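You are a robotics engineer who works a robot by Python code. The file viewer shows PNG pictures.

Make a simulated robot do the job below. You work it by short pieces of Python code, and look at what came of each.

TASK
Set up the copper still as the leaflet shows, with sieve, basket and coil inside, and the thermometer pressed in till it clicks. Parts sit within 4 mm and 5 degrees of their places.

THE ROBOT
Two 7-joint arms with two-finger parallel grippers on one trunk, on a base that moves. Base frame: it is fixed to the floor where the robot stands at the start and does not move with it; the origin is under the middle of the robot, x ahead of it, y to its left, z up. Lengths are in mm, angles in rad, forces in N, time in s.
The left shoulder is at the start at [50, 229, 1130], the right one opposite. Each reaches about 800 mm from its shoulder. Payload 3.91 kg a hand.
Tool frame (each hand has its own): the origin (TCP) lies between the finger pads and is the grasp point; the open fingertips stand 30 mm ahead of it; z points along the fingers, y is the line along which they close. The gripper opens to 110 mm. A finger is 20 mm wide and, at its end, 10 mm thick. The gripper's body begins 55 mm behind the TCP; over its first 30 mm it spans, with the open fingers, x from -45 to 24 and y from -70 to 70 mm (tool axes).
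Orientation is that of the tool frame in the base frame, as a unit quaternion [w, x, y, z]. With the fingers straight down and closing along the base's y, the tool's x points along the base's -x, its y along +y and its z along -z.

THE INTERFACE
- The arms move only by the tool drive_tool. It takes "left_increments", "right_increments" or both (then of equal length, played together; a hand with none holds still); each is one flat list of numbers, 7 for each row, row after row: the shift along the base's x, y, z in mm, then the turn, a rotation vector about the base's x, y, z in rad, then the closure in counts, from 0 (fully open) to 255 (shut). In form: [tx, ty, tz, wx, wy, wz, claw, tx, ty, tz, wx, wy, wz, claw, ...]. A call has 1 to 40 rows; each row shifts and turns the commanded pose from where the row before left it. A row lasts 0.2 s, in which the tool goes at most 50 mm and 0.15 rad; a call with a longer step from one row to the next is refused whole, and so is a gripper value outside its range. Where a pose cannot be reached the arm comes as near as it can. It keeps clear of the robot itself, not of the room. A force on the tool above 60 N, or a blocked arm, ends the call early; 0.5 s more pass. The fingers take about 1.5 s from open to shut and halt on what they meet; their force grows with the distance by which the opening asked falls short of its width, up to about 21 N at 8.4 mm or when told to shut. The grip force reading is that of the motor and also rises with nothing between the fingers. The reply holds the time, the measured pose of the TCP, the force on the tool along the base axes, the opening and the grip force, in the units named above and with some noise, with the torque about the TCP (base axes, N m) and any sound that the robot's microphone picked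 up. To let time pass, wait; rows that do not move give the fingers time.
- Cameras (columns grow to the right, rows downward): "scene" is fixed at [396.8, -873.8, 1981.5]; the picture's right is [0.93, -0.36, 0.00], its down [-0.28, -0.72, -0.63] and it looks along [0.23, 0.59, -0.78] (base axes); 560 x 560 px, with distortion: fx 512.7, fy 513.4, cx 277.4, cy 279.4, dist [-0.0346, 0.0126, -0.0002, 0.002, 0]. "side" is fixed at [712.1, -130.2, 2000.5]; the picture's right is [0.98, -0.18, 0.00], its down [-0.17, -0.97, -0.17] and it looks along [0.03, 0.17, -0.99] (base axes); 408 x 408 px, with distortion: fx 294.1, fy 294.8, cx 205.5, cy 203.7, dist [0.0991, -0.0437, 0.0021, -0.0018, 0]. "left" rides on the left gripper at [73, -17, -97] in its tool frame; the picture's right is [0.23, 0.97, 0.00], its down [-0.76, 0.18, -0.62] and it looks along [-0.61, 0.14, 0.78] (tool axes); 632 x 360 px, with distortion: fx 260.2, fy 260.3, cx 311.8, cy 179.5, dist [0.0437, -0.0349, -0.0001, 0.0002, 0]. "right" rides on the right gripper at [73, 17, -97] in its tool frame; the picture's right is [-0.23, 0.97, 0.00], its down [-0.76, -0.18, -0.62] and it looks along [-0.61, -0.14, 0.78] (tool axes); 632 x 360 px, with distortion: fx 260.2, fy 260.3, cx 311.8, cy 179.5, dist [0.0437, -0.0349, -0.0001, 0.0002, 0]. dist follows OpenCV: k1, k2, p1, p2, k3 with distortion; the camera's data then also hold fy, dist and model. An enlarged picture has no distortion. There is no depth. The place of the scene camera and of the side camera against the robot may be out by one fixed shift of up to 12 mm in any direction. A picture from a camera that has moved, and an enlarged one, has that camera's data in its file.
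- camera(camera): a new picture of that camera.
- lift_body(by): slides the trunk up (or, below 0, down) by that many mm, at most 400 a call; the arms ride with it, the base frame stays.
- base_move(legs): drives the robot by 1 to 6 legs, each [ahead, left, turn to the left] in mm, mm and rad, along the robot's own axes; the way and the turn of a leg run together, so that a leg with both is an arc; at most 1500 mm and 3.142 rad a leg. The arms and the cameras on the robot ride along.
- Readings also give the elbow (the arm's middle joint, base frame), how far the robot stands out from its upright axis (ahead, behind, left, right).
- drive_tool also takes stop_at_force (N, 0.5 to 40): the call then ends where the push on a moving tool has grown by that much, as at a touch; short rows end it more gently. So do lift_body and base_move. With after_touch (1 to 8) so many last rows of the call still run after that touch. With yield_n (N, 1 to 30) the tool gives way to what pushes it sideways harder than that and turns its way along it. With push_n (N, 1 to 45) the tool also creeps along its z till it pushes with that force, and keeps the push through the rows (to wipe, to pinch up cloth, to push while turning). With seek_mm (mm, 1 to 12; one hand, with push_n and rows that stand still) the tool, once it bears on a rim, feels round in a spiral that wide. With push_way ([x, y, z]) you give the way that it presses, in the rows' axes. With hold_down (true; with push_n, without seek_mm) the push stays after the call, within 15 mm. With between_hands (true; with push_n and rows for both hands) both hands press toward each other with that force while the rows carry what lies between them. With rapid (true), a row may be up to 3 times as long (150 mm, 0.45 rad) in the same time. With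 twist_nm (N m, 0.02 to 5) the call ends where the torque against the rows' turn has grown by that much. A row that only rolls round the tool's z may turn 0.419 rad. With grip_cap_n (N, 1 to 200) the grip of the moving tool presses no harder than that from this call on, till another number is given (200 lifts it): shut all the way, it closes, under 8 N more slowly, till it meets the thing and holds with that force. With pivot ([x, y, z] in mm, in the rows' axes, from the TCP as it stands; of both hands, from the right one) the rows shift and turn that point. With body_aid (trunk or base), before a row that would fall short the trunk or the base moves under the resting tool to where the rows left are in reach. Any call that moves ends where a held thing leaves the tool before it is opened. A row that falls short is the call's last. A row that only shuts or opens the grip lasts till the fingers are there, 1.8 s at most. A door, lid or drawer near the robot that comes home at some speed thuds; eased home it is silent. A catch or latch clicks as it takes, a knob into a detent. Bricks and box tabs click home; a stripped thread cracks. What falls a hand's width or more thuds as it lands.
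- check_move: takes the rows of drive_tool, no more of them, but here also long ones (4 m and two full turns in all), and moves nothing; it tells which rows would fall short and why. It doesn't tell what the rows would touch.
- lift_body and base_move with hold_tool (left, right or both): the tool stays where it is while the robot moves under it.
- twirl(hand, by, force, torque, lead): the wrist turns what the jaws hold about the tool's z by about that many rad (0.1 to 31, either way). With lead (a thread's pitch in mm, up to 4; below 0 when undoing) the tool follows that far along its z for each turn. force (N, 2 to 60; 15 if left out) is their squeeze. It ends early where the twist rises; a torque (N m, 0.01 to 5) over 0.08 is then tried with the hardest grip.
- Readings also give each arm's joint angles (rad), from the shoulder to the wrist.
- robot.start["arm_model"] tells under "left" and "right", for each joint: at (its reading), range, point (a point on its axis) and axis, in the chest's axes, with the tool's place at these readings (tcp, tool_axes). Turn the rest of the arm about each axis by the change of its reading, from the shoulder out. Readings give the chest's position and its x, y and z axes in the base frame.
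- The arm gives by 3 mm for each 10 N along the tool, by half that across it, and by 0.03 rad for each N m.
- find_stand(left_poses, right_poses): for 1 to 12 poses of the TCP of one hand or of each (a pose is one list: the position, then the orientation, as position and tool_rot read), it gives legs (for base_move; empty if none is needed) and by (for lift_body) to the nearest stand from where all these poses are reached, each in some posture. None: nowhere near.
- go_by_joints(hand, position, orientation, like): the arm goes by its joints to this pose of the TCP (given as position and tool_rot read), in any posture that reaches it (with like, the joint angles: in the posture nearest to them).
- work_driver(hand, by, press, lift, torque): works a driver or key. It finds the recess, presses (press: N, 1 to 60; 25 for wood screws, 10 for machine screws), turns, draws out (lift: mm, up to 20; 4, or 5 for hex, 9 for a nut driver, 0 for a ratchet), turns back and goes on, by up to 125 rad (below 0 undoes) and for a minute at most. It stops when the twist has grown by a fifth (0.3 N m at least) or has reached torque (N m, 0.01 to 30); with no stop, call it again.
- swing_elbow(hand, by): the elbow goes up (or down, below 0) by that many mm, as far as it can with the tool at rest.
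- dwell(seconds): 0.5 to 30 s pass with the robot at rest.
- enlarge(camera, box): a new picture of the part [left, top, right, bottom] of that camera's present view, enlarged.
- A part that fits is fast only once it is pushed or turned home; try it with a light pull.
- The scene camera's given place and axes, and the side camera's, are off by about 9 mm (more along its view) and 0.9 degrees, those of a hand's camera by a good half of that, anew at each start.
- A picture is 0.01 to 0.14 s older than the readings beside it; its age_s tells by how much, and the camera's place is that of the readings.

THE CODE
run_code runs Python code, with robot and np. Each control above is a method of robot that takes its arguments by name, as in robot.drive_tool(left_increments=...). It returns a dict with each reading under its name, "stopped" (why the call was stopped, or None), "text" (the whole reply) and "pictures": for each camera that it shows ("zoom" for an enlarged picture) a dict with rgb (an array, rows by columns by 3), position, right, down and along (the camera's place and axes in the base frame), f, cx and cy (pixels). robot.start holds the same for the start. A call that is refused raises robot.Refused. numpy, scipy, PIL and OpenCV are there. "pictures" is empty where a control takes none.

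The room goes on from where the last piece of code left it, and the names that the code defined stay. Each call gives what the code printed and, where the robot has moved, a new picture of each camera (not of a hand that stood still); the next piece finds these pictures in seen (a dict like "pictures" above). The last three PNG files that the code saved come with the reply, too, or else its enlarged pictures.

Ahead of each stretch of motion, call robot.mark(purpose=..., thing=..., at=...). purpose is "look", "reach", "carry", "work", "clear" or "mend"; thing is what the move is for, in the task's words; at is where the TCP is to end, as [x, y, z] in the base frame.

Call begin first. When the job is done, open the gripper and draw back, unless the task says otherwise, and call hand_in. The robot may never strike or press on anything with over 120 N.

Request:
begin()

```text
The code runs in /workdir/runs/start0.
time_s: 0.0
left_position: [472.9, 320.5, 1076.0]
left_tool_rot: [0.0, 0.0, 1.0, 0.0]
left_contact_force: [0.6, 0.6, 0.3]
left_ft_torque: [0.01, 0.04, -0.03]
left_finger_gap: 110.2
left_gripper_force: 0.1
left_joint angles: [1.737, 0.979, -1.37, 1.6, -1.463, 1.904, -2.492]
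left_elbow: [234.9, 475.1, 1165.5]
right_position: [412.1, -60.5, 998.3]
right_tool_rot: [0.0, -0.001, 1.0, 0.0]
right_contact_force: [0.4, -0.1, -0.8]
right_ft_torque: [-0.01, -0.03, 0.01]
right_finger_gap: 110.3
right_gripper_force: 0.1
right_joint angles: [1.923, 0.445, -1.794, 1.829, -1.279, 1.431, -1.813]
right_elbow: [321.6, -346.8, 1225.2]
trunk travel left (down, up): [-350.0, 153.0]
robot x, y, heading: [-0.1, 2.2, -0.001]
stands out: [521.0, 295.0, 541.0, 406.0]
chest position: [-0.4, 1.4, 1129.2]
chest axes: [[1.0, 0.0, 0.0], [0.0, 1.0, 0.0], [0.0, 0.0, 1.0]]
at 0 s; pictures: scene, right, left, side
```

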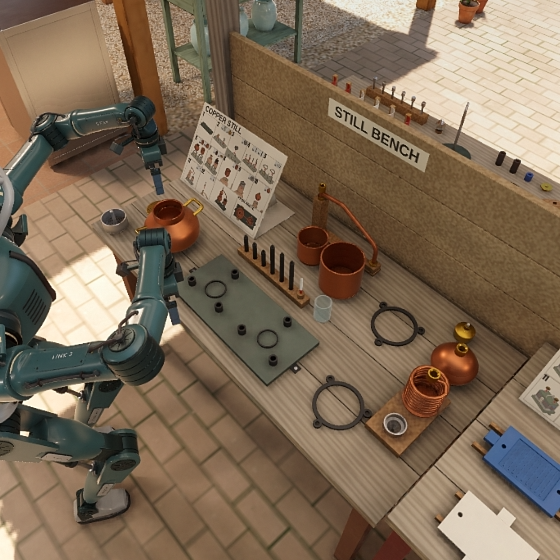

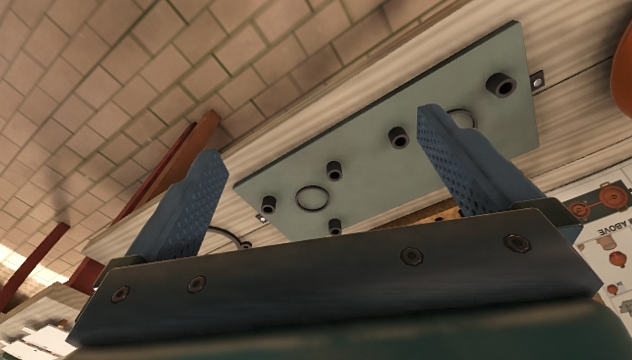

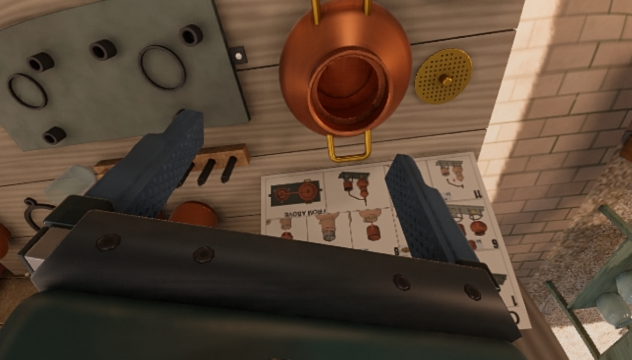

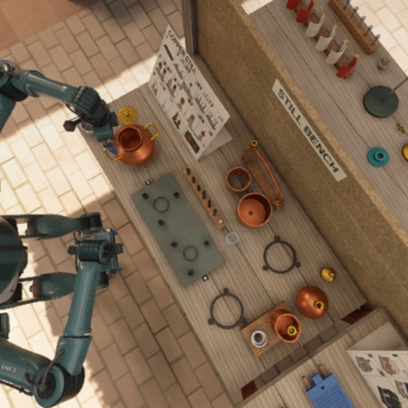

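```python
import numpy as np
from PIL import Image
print(robot.start.keys())
for k,v in robot.start['pictures'].items():
    print(k,{a:(b if a!='rgb' else b.shape) for a,b in v.items()})
print(robot.start['arm_model'])
r=robot.enlarge(camera='scene',box=[175,95,295,240])
print(r['text'])
z=r['pictures']['zoom']; print({a:(b if a!='rgb' else b.shape) for a,b in z.items()})
r=robot.enlarge(camera='side',box=[140,20,240,165])
```

```text
dict_keys(['stopped', 'text', 'time_s', 'left_position', 'left_tool_rot', 'left_contact_force', 'left_ft_torque', 'left_finger_gap', 'left_gripper_force', 'left_joint angles', 'left_elbow', 'right_position', 'right_tool_rot', 'right_contact_force', 'right_ft_torque', 'right_finger_gap', 'right_gripper_force', 'right_joint angles', 'right_elbow', 'trunk travel left (down, up)', 'robot x, y, heading', 'stands out', 'chest position', 'chest axes', 'pictures', 'arm_model'])
scene {'position': array([ 396.8, -873.8, 1981.5]), 'right': array([ 0.9313, -0.3643,  0.    ]), 'down': array([-0.2829, -0.7234, -0.6298]), 'along': array([ 0.2294,  0.5865, -0.7768]), 'f': 512.7, 'cx': 277.4, 'cy': 279.4, 'fy': 513.4, 'dist': array([-0.0346,  0.0126, -0.0002,  0.002 ,  0.    ]), 'model': 'radial', 'age_s': 0.094, 'rgb': (560, 560, 3)}
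right {'position': array([ 339.5,  -43.3, 1097.1]), 'right': array([ 0.2269,  0.9739, -0.0013]), 'down': array([ 0.7621, -0.1767,  0.6229]), 'along': array([ 0.6064, -0.1422, -0.7823]), 'f': 260.2, 'cx': 311.8, 'cy': 179.5, 'fy': 260.3, 'dist': array([ 0.0437, -0.0349, -0.0001,  0.0002,  0.    ]), 'model': 'radial', 'age_s': 0.017, 'rgb': (360, 632, 3)}
left {'position': array([ 399.9,  304.3, 1171. ]), 'right': array([-2.284e-01,  9.736e-01, -9.000e-04]), 'down': array([0.7615, 0.1793, 0.6228]), 'along': array([ 0.6065,  0.1415, -0.7823]), 'f': 260.2, 'cx': 311.8, 'cy': 179.5, 'fy': 260.3, 'dist': array([ 0.0437, -0.0349, -0.0001,  0.0002,  0.    ]), 'model': 'radial', 'age_s': 0.018, 'rgb': (360, 632, 3)}
side {'position': array([ 712.1, -130.2, 2000.5]), 'right': array([ 0.9842, -0.1772,  0.    ]), 'down': array([-0.1747, -0.97  , -0.1689]), 'along': array([ 0.0299,  0.1662, -0.9856]), 'f': 294.1, 'cx': 205.5, 'cy': 203.7, 'fy': 294.8, 'dist': array([ 0.0991, -0.0437,  0.0021, -0.0018,  0.    ]), 'model': 'radial', 'age_s': 0.08, 'rgb': (408, 408, 3)}
{'left': {'at': [1.73695, 0.97878, -1.37043, 1.59977, -1.46259, 1.90485, -2.49216], 'range': [[-1.15192, 2.96706], [-0.40143, 2.56563], [-2.56563, 2.56563], [0.03491, 2.51327], [-2.86234, 2.86234], [-2.00713, 2.00713], [-3.00197, 3.00197]], 'point': [[50.0, 164.6, 0.0], [50.0, 229.0, 0.0], [101.2, 306.2, 8.6], [236.0, 475.3, 35.2], [319.7, 436.8, 68.7], [473.3, 320.4, 135.6], [473.3, 320.4, 80.6]], 'axis': [[0.0, -1.0, 0.0], [-0.1654, 0.0, 0.9862], [-0.5504, -0.8298, -0.0923], [0.3249, -0.111, -0.9392], [-0.7529, 0.5707, -0.3279], [0.6041, 0.7969, -0.0002], [0.0001, 0.0002, 1.0]], 'slides': [False, False, False, False, False, False, False], 'tcp': [473.3, 320.3, -54.4], 'tool_axes': [[-1.0, -0.0008, 0.0001], [-0.0008, 1.0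, -0.0002], [-0.0001, -0.0002, -1.0]]}, 'right': {'at': [1.92318, 0.44558, -1.79367, 1.8298, -1.27933, 1.4303, -1.81305], 'range': [[-1.15192, 2.96706], [-0.40143, 2.56563], [-2.56563, 2.56563], [0.03491, 2.51327], [-2.86234, 2.86234], [-2.00713, 2.00713], [-3.00197, 3.00197]], 'point': [[50.0, -164.6, 0.0], [50.0, -229.0, 0.0], [128.8, -269.1, 29.0], [322.0, -345.0, 95.3], [363.6, -256.6, 87.5], [412.2, -60.5, 59.0], [412.2, -60.5, 4.0]], 'axis': [[0.0, -1.0, 0.0], [0.3451, 0.0, -0.9386], [0.8469, -0.431, 0.3114], [-0.2472, 0.1994, 0.9482], [0.2382, 0.9611, -0.14], [-0.9707, 0.2405, -0.0005], [0.0005, -0.0001, -1.0]], 'slides': [False, False, False, False, False, False, False], 'tcp': [412.3, -60.5, -131.0], 'tool_axes': [[-1.0, 0.0006, -0.0005], [0.0006, 1.0, -0.0001], [0.0005, -0.0001, -1.0]]}}
3.84 times; it has an f, cx and cy of its own
{'position': array([ 396.8, -873.8, 1981.5]), 'right': array([ 0.9313, -0.3643,  0.    ]), 'down': array([-0.2829, -0.7234, -0.6298]), 'along': array([ 0.2294,  0.5865, -0.7768]), 'f': 1967.2, 'cx': 444.2, 'cy': 710.8, 'age_s': 0.094, 'rgb': (560, 560, 3)}
at 0 s; pictures: 002_zoom.png, 003_zoom.png
```

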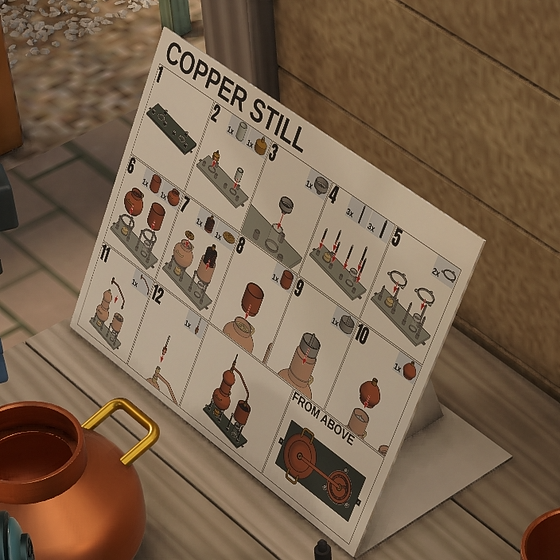

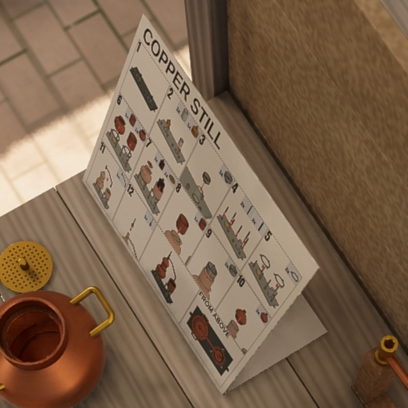

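```python
import cv2
def ray(c,u,v):
    if 'dist' in c and c['dist'] is not None:
        K=np.array([[c['f'],0,c['cx']],[0,c.get('fy',c['f']),c['cy']],[0,0,1.]])
        x,y=cv2.undistortPoints(np.array([[[u,v]]],float),K,np.array(c['dist'],float))[0,0]
    else:
        x=(u-c['cx'])/c['f']; y=(v-c['cy'])/c.get('fy',c['f'])
    d=np.array(c['right'])*x+np.array(c['down'])*y+np.array(c['along'])
    return np.array(c['position'],float), d/np.linalg.norm(d)
def proj(c,P):
    P=np.atleast_2d(np.array(P,float))-np.array(c['position'])
    M=np.array([c['right'],c['down'],c['along']])
    q=P@np.linalg.inv(M)
    x=q[:,0]/q[:,2]; y=q[:,1]/q[:,2]
    if 'dist' in c and c['dist'] is not None:
        k1,k2,p1,p2,k3=c['dist']; r2=x*x+y*y
        s=1+k1*r2+k2*r2**2+k3*r2**3
        x,y=x*s+2*p1*x*y+p2*(r2+2*x*x), y*s+p1*(r2+2*y*y)+2*p2*x*y
    return np.stack([x*c['f']+c['cx'],y*c.get('fy',c['f'])+c['cy']],1)
def atz(c,u,v,z):
    o,d=ray(c,u,v); return o+d*(z-o[2])/d[2]
def tri(obs):
    A=np.zeros((3,3));b=np.zeros(3);rs=[]
    for c,u,v in obs:
        o,d=ray(c,u,v);M=np.eye(3)-np.outer(d,d);A+=M;b+=M@o;rs.append((o,M))
    p=np.linalg.solve(A,b)
    return p,[round(float(np.linalg.norm(M@(p-o))),1) for o,M in rs]
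np.set_printoptions(precision=1,suppress=True)
def zoom(cam,box):
    return robot.enlarge(camera=cam,box=[int(x) for x in box])['pictures']['zoom']
def save(name,img,s=1):
    im=Image.fromarray(np.asarray(img).astype(np.uint8))
    if s!=1: im=im.resize((int(im.width*s),int(im.height*s)),Image.LANCZOS)
    im.save(name)
# mosaic of 6x zooms
def mosaic(cam,x0,y0,x1,y1,w=93,h=93,S=6):
    c=robot.camera(camera=cam)['pictures'][cam]
    base={k:c[k] for k in ['position','right','down','along']}
    base.update(f=c['f']*S,cx=(c['cx']-x0)*S,cy=(c['cy']-y0)*S)
    W=int((x1-x0)*S);H=int((y1-y0)*S)
    out=np.zeros((H,W,3));wt=np.zeros((H,W,1))
    IH,IW=c['rgb'].shape[:2]
    nx=max(1,int(np.ceil((x1-x0-w)/(w*0.85)))+1); ny=max(1,int(np.ceil((y1-y0-h)/(h*0.85)))+1)
    for xa in np.linspace(x0,max(x0,x1-w),nx):
        for ya in np.linspace(y0,max(y0,y1-h),ny):
            z=zoom(cam,[xa,ya,min(IW,xa+w),min(IH,ya+h)])
            s=base['f']/z['f']
            M=np.array([[s,0,base['cx']-s*z['cx']],[0,s,base['cy']-s*z['cy']]])
            hh,ww=z['rgb'].shape[:2]
            wgt=np.minimum.outer(np.minimum(np.arange(hh),np.arange(hh)[::-1]),np.minimum(np.arange(ww),np.arange(ww)[::-1])).astype(np.float32)
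            a=cv2.warpAffine(z['rgb'].astype(np.float32),M,(W,H),flags=cv2.INTER_CUBIC)
            m=cv2.warpAffine(wgt,M,(W,H))[...,None]
            out+=a*m;wt+=m
    base['rgb']=np.clip(out/np.maximum(wt,1e-6),0,255).astype(np.uint8)
    return base
ML=mosaic('scene',170,95,300,245)
save('leaf_scene.png',ML['rgb'],1.5)
```

```text
at 0 s; pictures: leaf_scene.png
```

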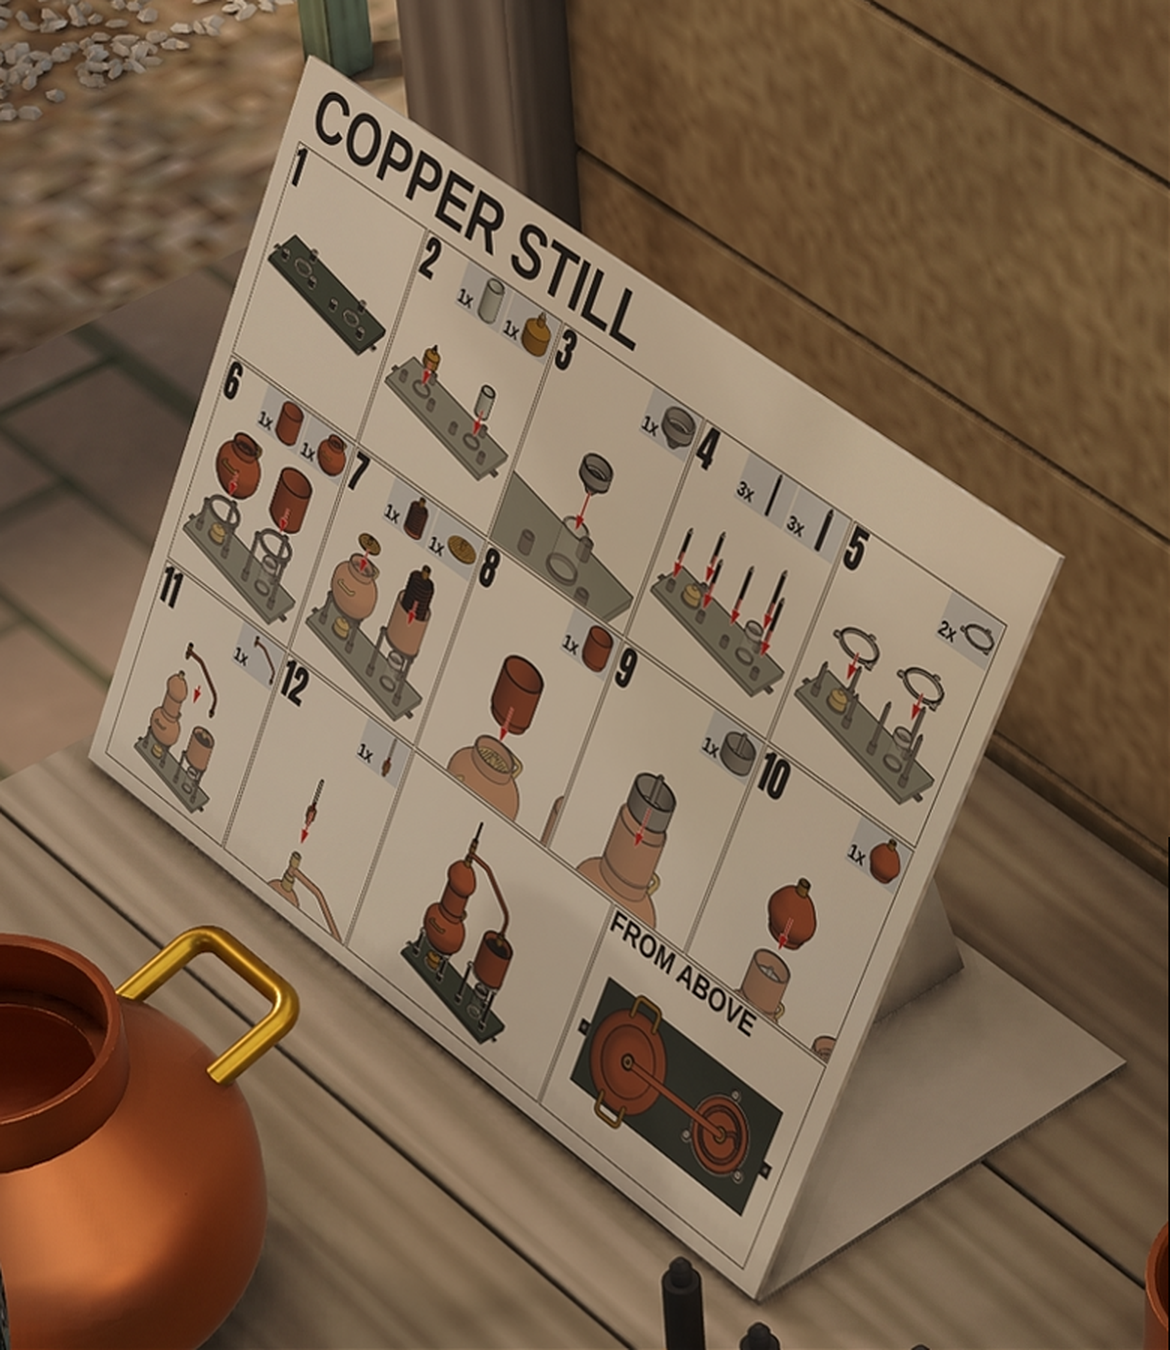

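```python
src=np.float32([[309,55],[1064,555],[757,1299],[90,757]])/1.5
Hm=cv2.getPerspectiveTransform(src,np.float32([[0,0],[2000,0],[2000,1500],[0,1500]]))
R=cv2.warpPerspective(ML['rgb'],Hm,(2000,1500),flags=cv2.INTER_CUBIC)
save('leaf_rect.png',R)
MS=mosaic('scene',165,165,400,400)
save('m1.png',MS['rgb'])
MS2=mosaic('scene',295,290,500,465)
save('m2.png',MS2['rgb'])
```

```text
at 0 s; pictures: leaf_rect.png, m1.png, m2.png
```

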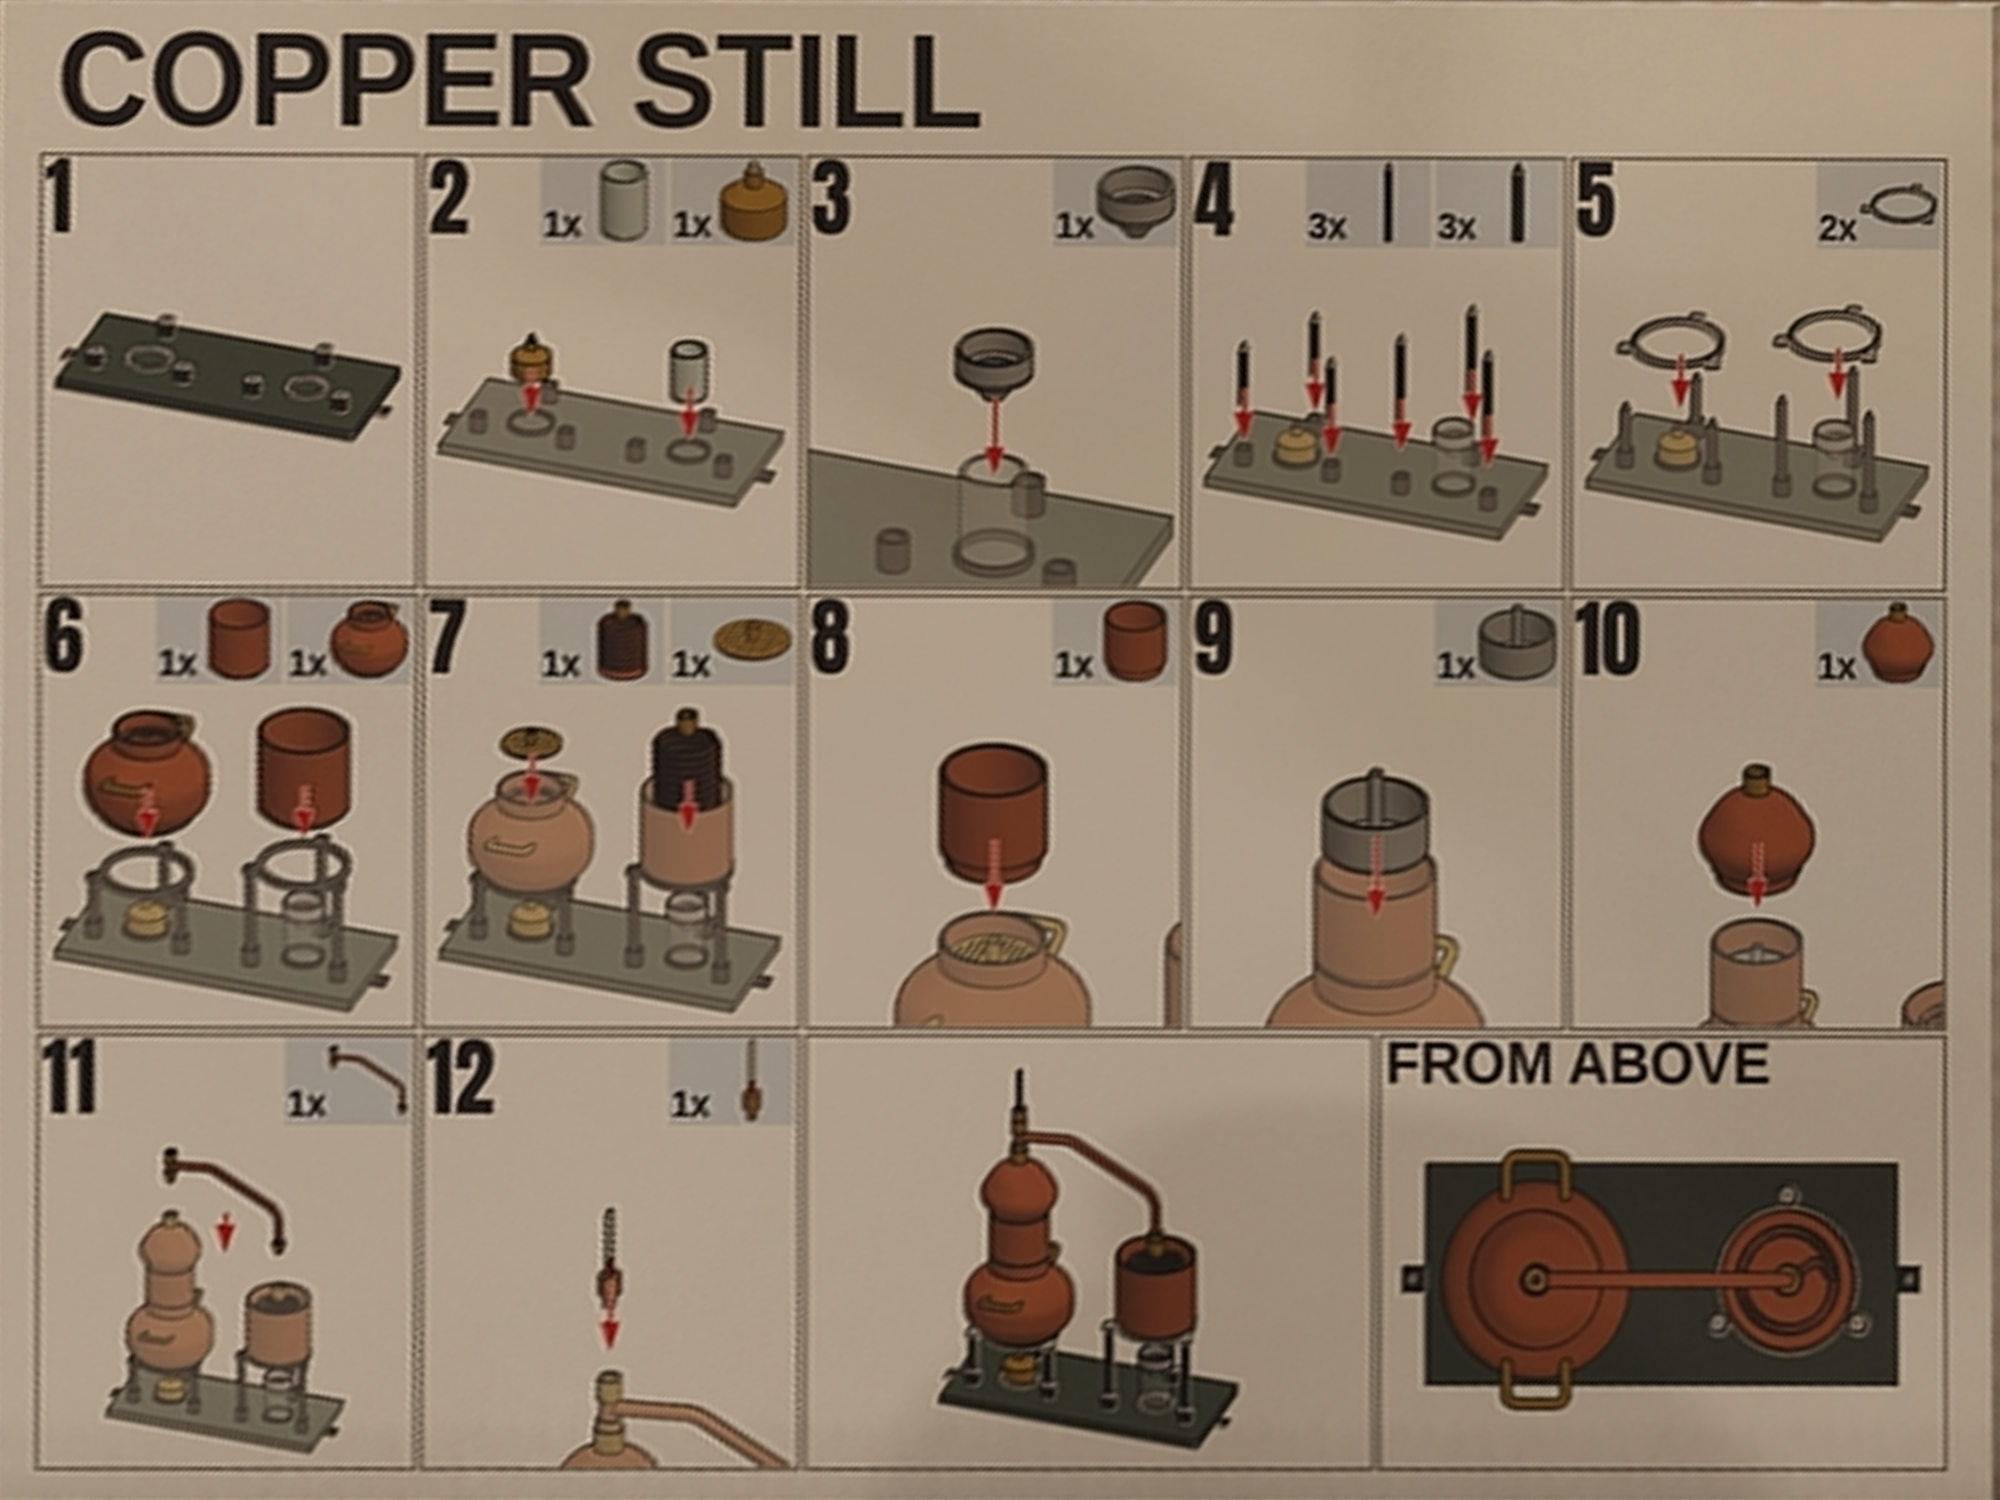

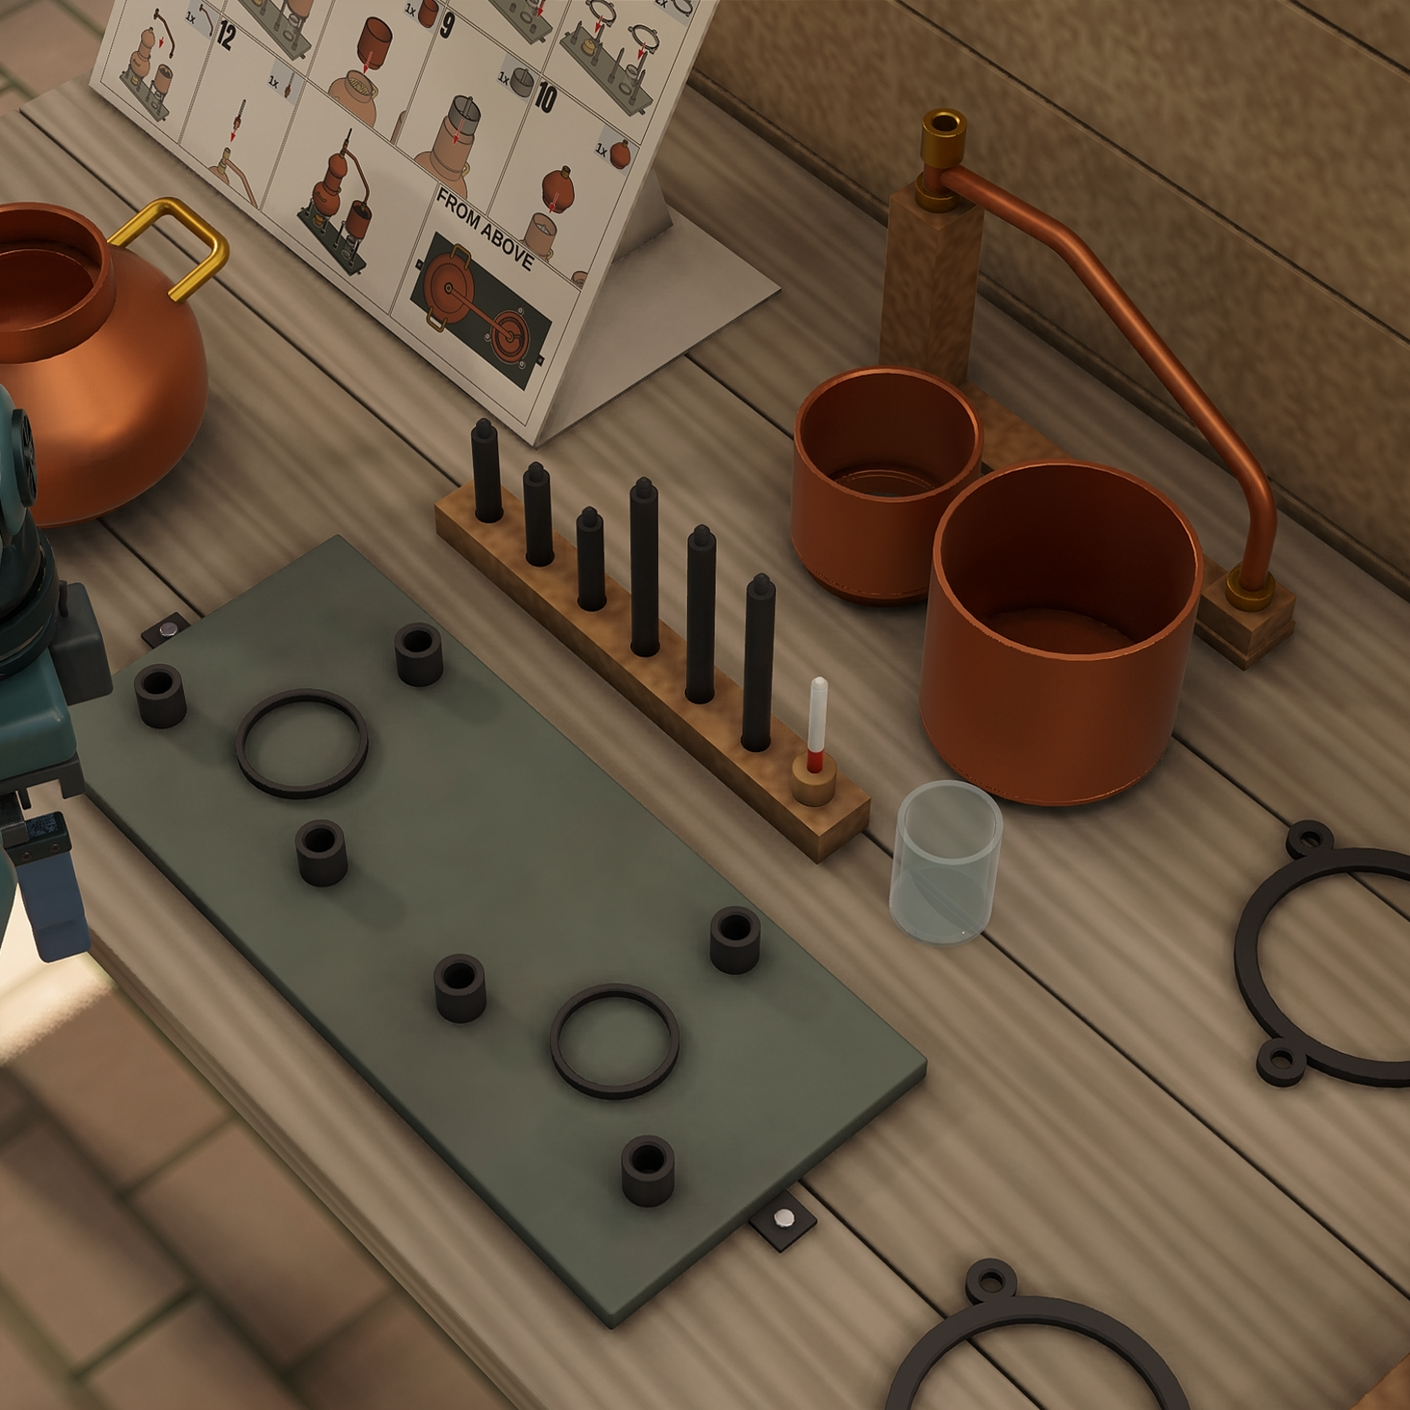

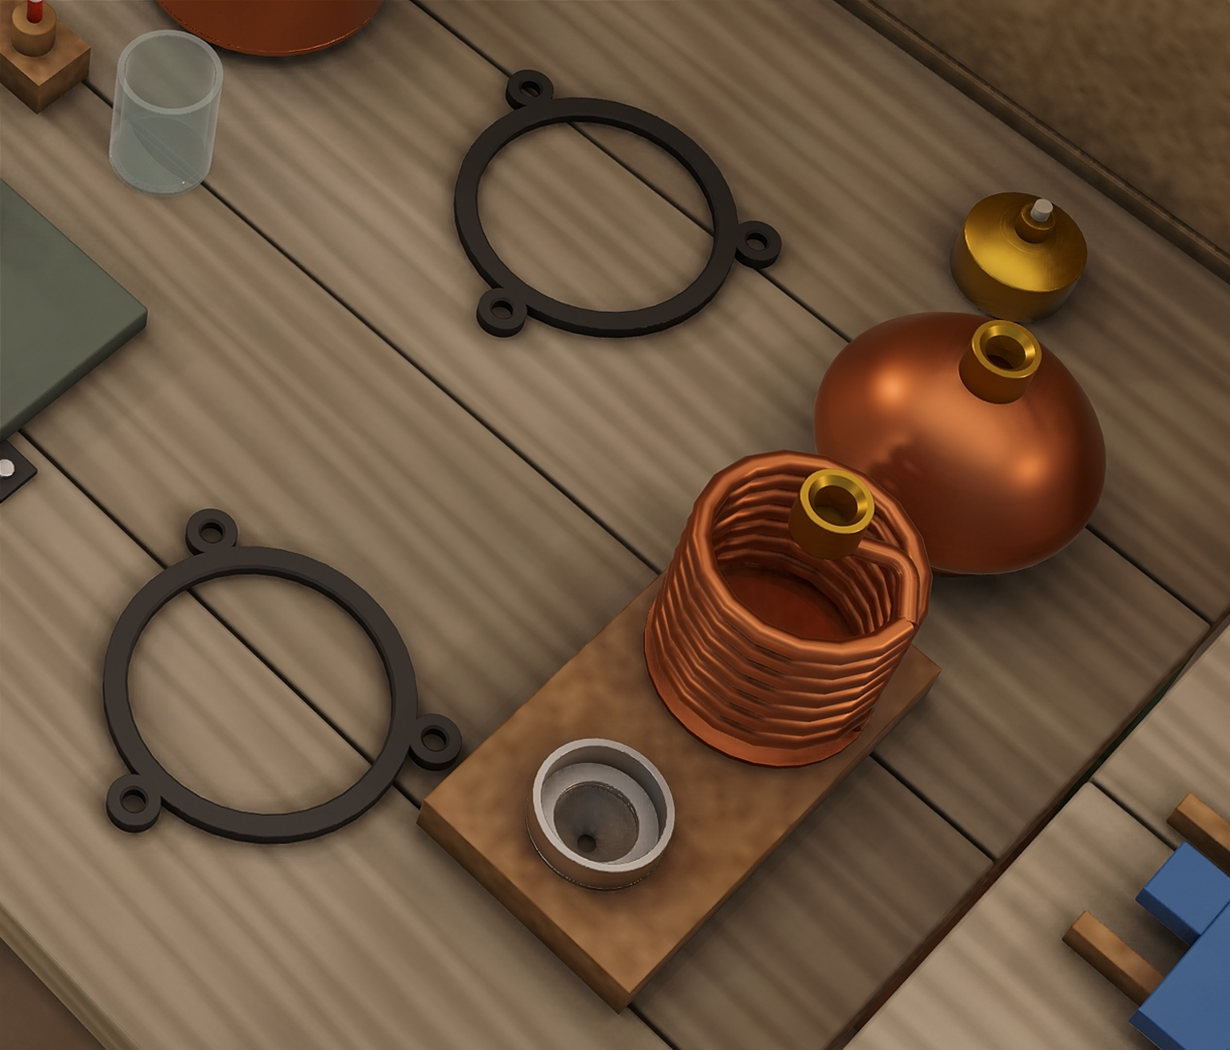

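```python
MS3=mosaic('scene',90,170,215,270)
save('m3.png',MS3['rgb'],1.5)
MT=mosaic('side',95,95,300,295,w=68,h=68)
save('t1.png',MT['rgb'])
MT2=mosaic('side',190,220,360,370,w=68,h=68)
save('t2.png',MT2['rgb'])
```

```text
at 0 s; pictures: m3.png, t1.png, t2.png
```

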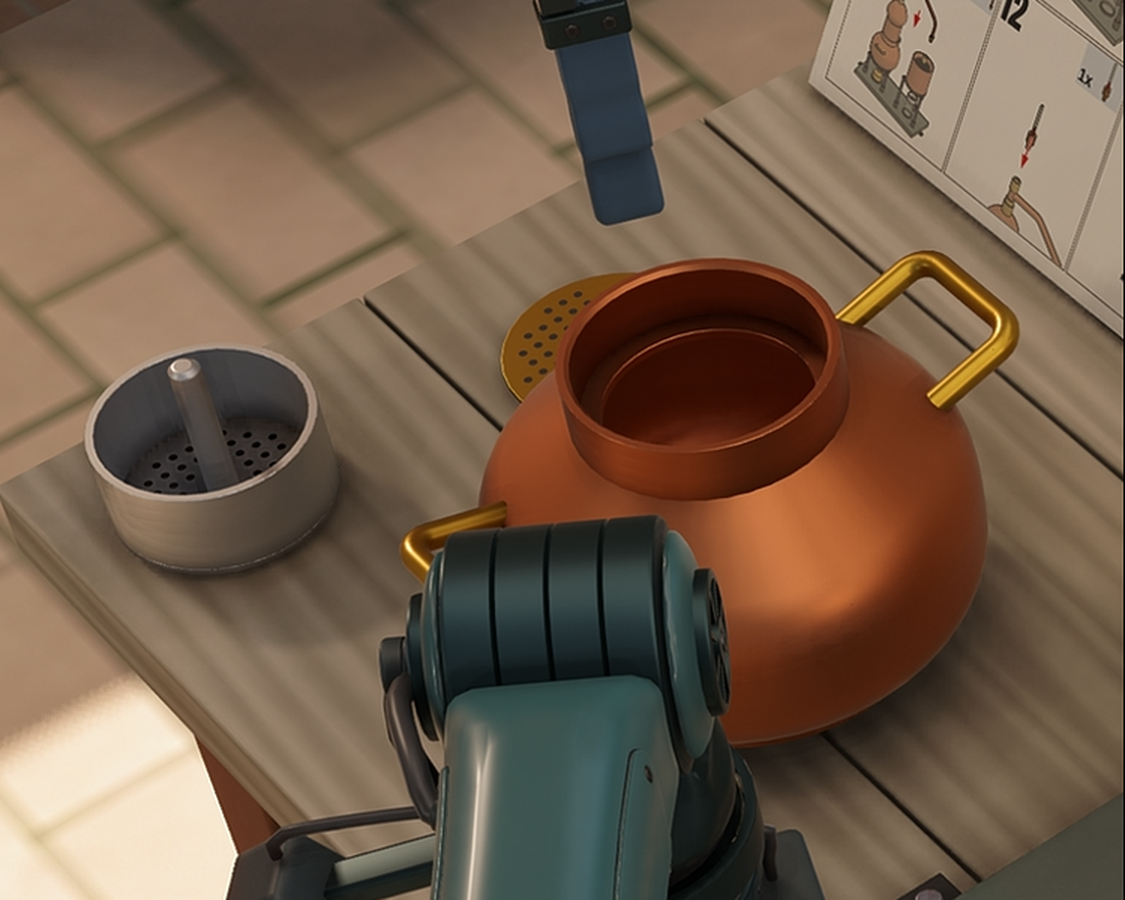

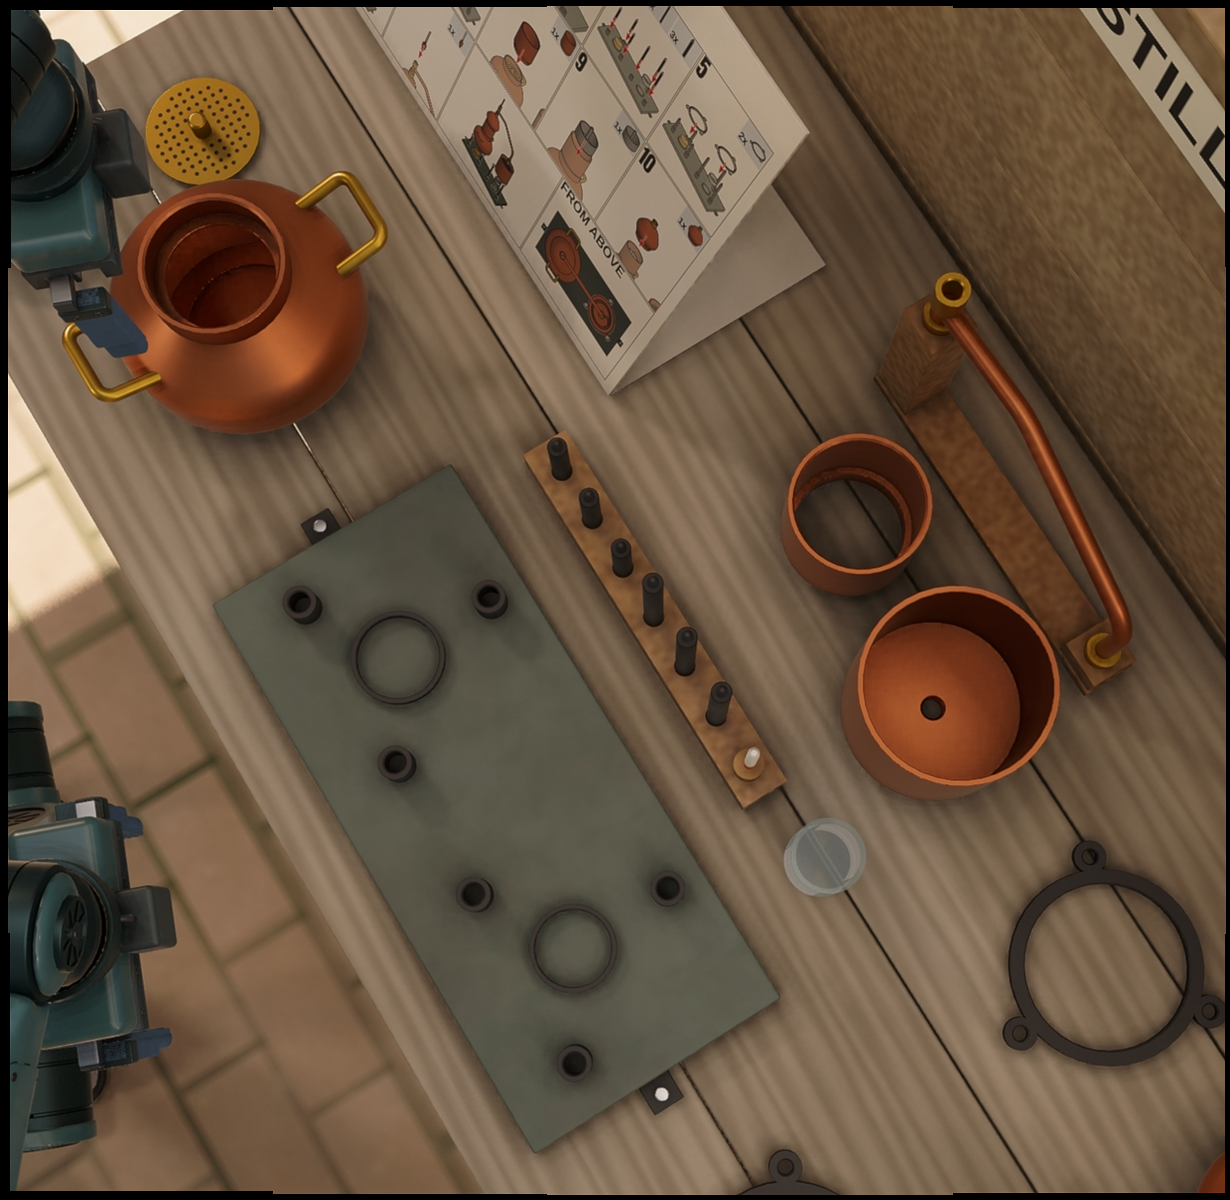

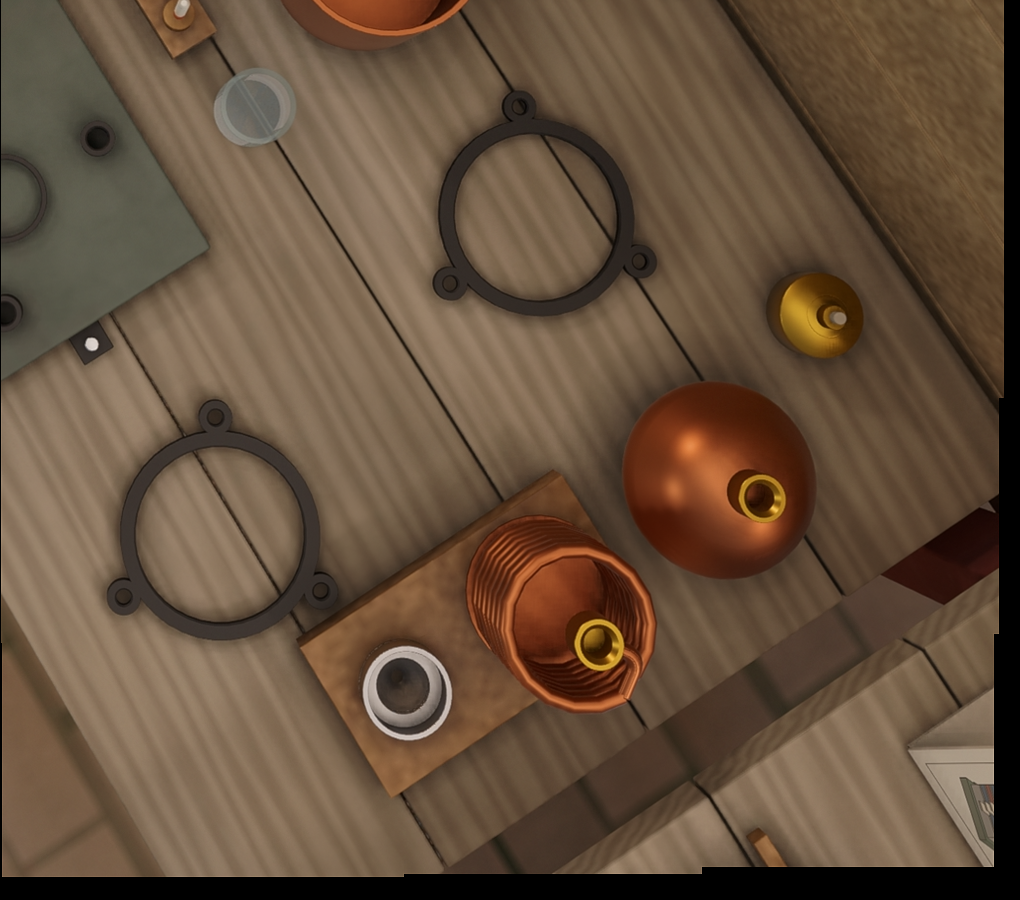

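```python
F={ # name: (scene cam,u,v),(side cam,u,v)
'sA1':((MS,159,682),(MT,300,602)),'sA2':((MS,418,640),(MT,490,598)),'sA3':((MS,320,838),(MT,395,762)),
'sB1':((MS,459,972),(MT,474,893)),'sB2':((MS,735,924),(MT,668,888)),'sB3':((MS,648,1156),(MT,574,1063)),
'rA':((MS,302,740),(MT,398,657)),'rB':((MS,615,1038),(MT,574,948)),
'scrL':((MS,168,629),(MT,320,525)),'scrR':((MS,784,1217),(MT,661,1094)),
'pc1':((MS,338,534),(MT,451,464)),'pc2':((MS,927,1061),(MT,779,997)),'pc3':((MS,611,1314),(MT,535,1153)),
'l1':((MS,484,422),(MT,556,443)),'l2':((MS,536,466),(MT,588,493)),'l3':((MS,589,510),(MT,620,544)),
'l4':((MS,643,481),(MT,653,579)),'l5':((MS,701,528),(MT,687,634)),'l6':((MS,761,577),(MT,722,689)),
'th':((MS,819,680),(MT,754,752)),
'glass':((MS,949,822),(MT,829,855)),'col':((MS,888,433),(MT,860,503)),'cond':((MS,1068,560),(MT,959,686)),
'armtop':((MS,944,122),(MT,953,289)),
'r1a':((MS2,529,88),(MT2,519,105)),'r1b':((MS2,757,240),(MT2,640,261)),'r1c':((MS2,501,309),(MT2,449,283)),
'r2a':((MS2,211,531),(MT2,215,416)),'r2b':((MS2,434,738),(MT2,321,590)),'r2c':((MS2,133,799),(MT2,123,596)),
'wick':((MS2,1043,205),(MT2,839,319)),'onion':((MS2,1006,348),(MT2,762,498)),'coil':((MS2,837,499),(MT2,599,644)),'funnel':((MS2,603,802),(MT2,408,693)),
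'pot':((MS3,700/1.5,356/1.5),(MT,213,263)),
}
P0={}
for k,v in F.items():
    P0[k],e=tri(v);print(k,P0[k],e)
MHR=mosaic('right',215,10,560,255,w=105,h=60,S=4)
save('hr.png',MHR['rgb'])
MHL=mosaic('left',0,0,490,190,w=105,h=60,S=4)
save('hl.png',MHL['rgb'])
```

```text
sA1 [506.5 159.2 751.7] [8.4, 8.4]
sA2 [640.9 139.  748.4] [7.6, 7.6]
sA3 [555.2  33.3 750.6] [7.3, 7.3]
sB1 [594.6 -67.2 749.5] [6.3, 6.3]
sB2 [729.3 -87.8 745.9] [6.1, 6.1]
sB3 [ 643.5 -194.4  748.2] [5.7, 5.7]
rA [567.1 111.1 731.6] [8.0, 8.0]
rB [ 656.  -116.8  728. ] [5.9, 5.9]
scrL [523.9 222.7 716.6] [8.7, 8.7]
scrR [ 698.3 -228.2  712. ] [5.4, 5.4]
pc1 [628.2 250.2 721.6] [9.1, 9.1]
pc2 [ 793.8 -176.8  715.6] [5.9, 5.9]
pc3 [ 604.2 -251.1  723.1] [5.0, 5.0]
l1 [709.3 228.7 799.8] [9.3, 9.3]
l2 [725.  189.6 798.1] [9.0, 9.0]
l3 [740.4 149.7 798.1] [8.5, 8.5]
l4 [756.2 109.5 854.1] [7.8, 7.8]
l5 [771.5  69.1 854.5] [7.6, 7.6]
l6 [787.4  29.2 853.6] [7.3, 7.3]
th [802.9 -11.1 813.2] [6.9, 6.9]
glass [842.8 -86.  770.7] [5.9, 5.9]
col [912.4 152.1 786.9] [7.9, 7.9]
cond [946.6   7.7 822. ] [6.6, 6.6]
armtop [984.6 257.8 895.6] [8.6, 8.6]
r1a [1038.  -117.   699.1] [5.8, 5.8]
r1b [1098.5 -241.8  699.9] [4.8, 4.8]
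r1c [ 959.1 -232.5  703.5] [5.3, 5.3]
r2a [ 775.3 -292.6  709.1] [4.9, 4.9]
r2b [ 824.9 -420.4  708.2] [3.8, 3.8]
r2c [ 688.9 -399.1  712.3] [4.2, 4.2]
wick [1209.4 -300.   750.9] [4.2, 4.2]
onion [1104.8 -390.3  820.9] [3.5, 3.5]
coil [ 971.2 -445.2  868. ] [3.5, 3.5]
funnel [ 865.2 -486.   747.3] [3.0, 3.0]
pot [500.7 378.6 854.1] [10.1, 10.1]
at 0 s; pictures: hr.png, hl.png
```

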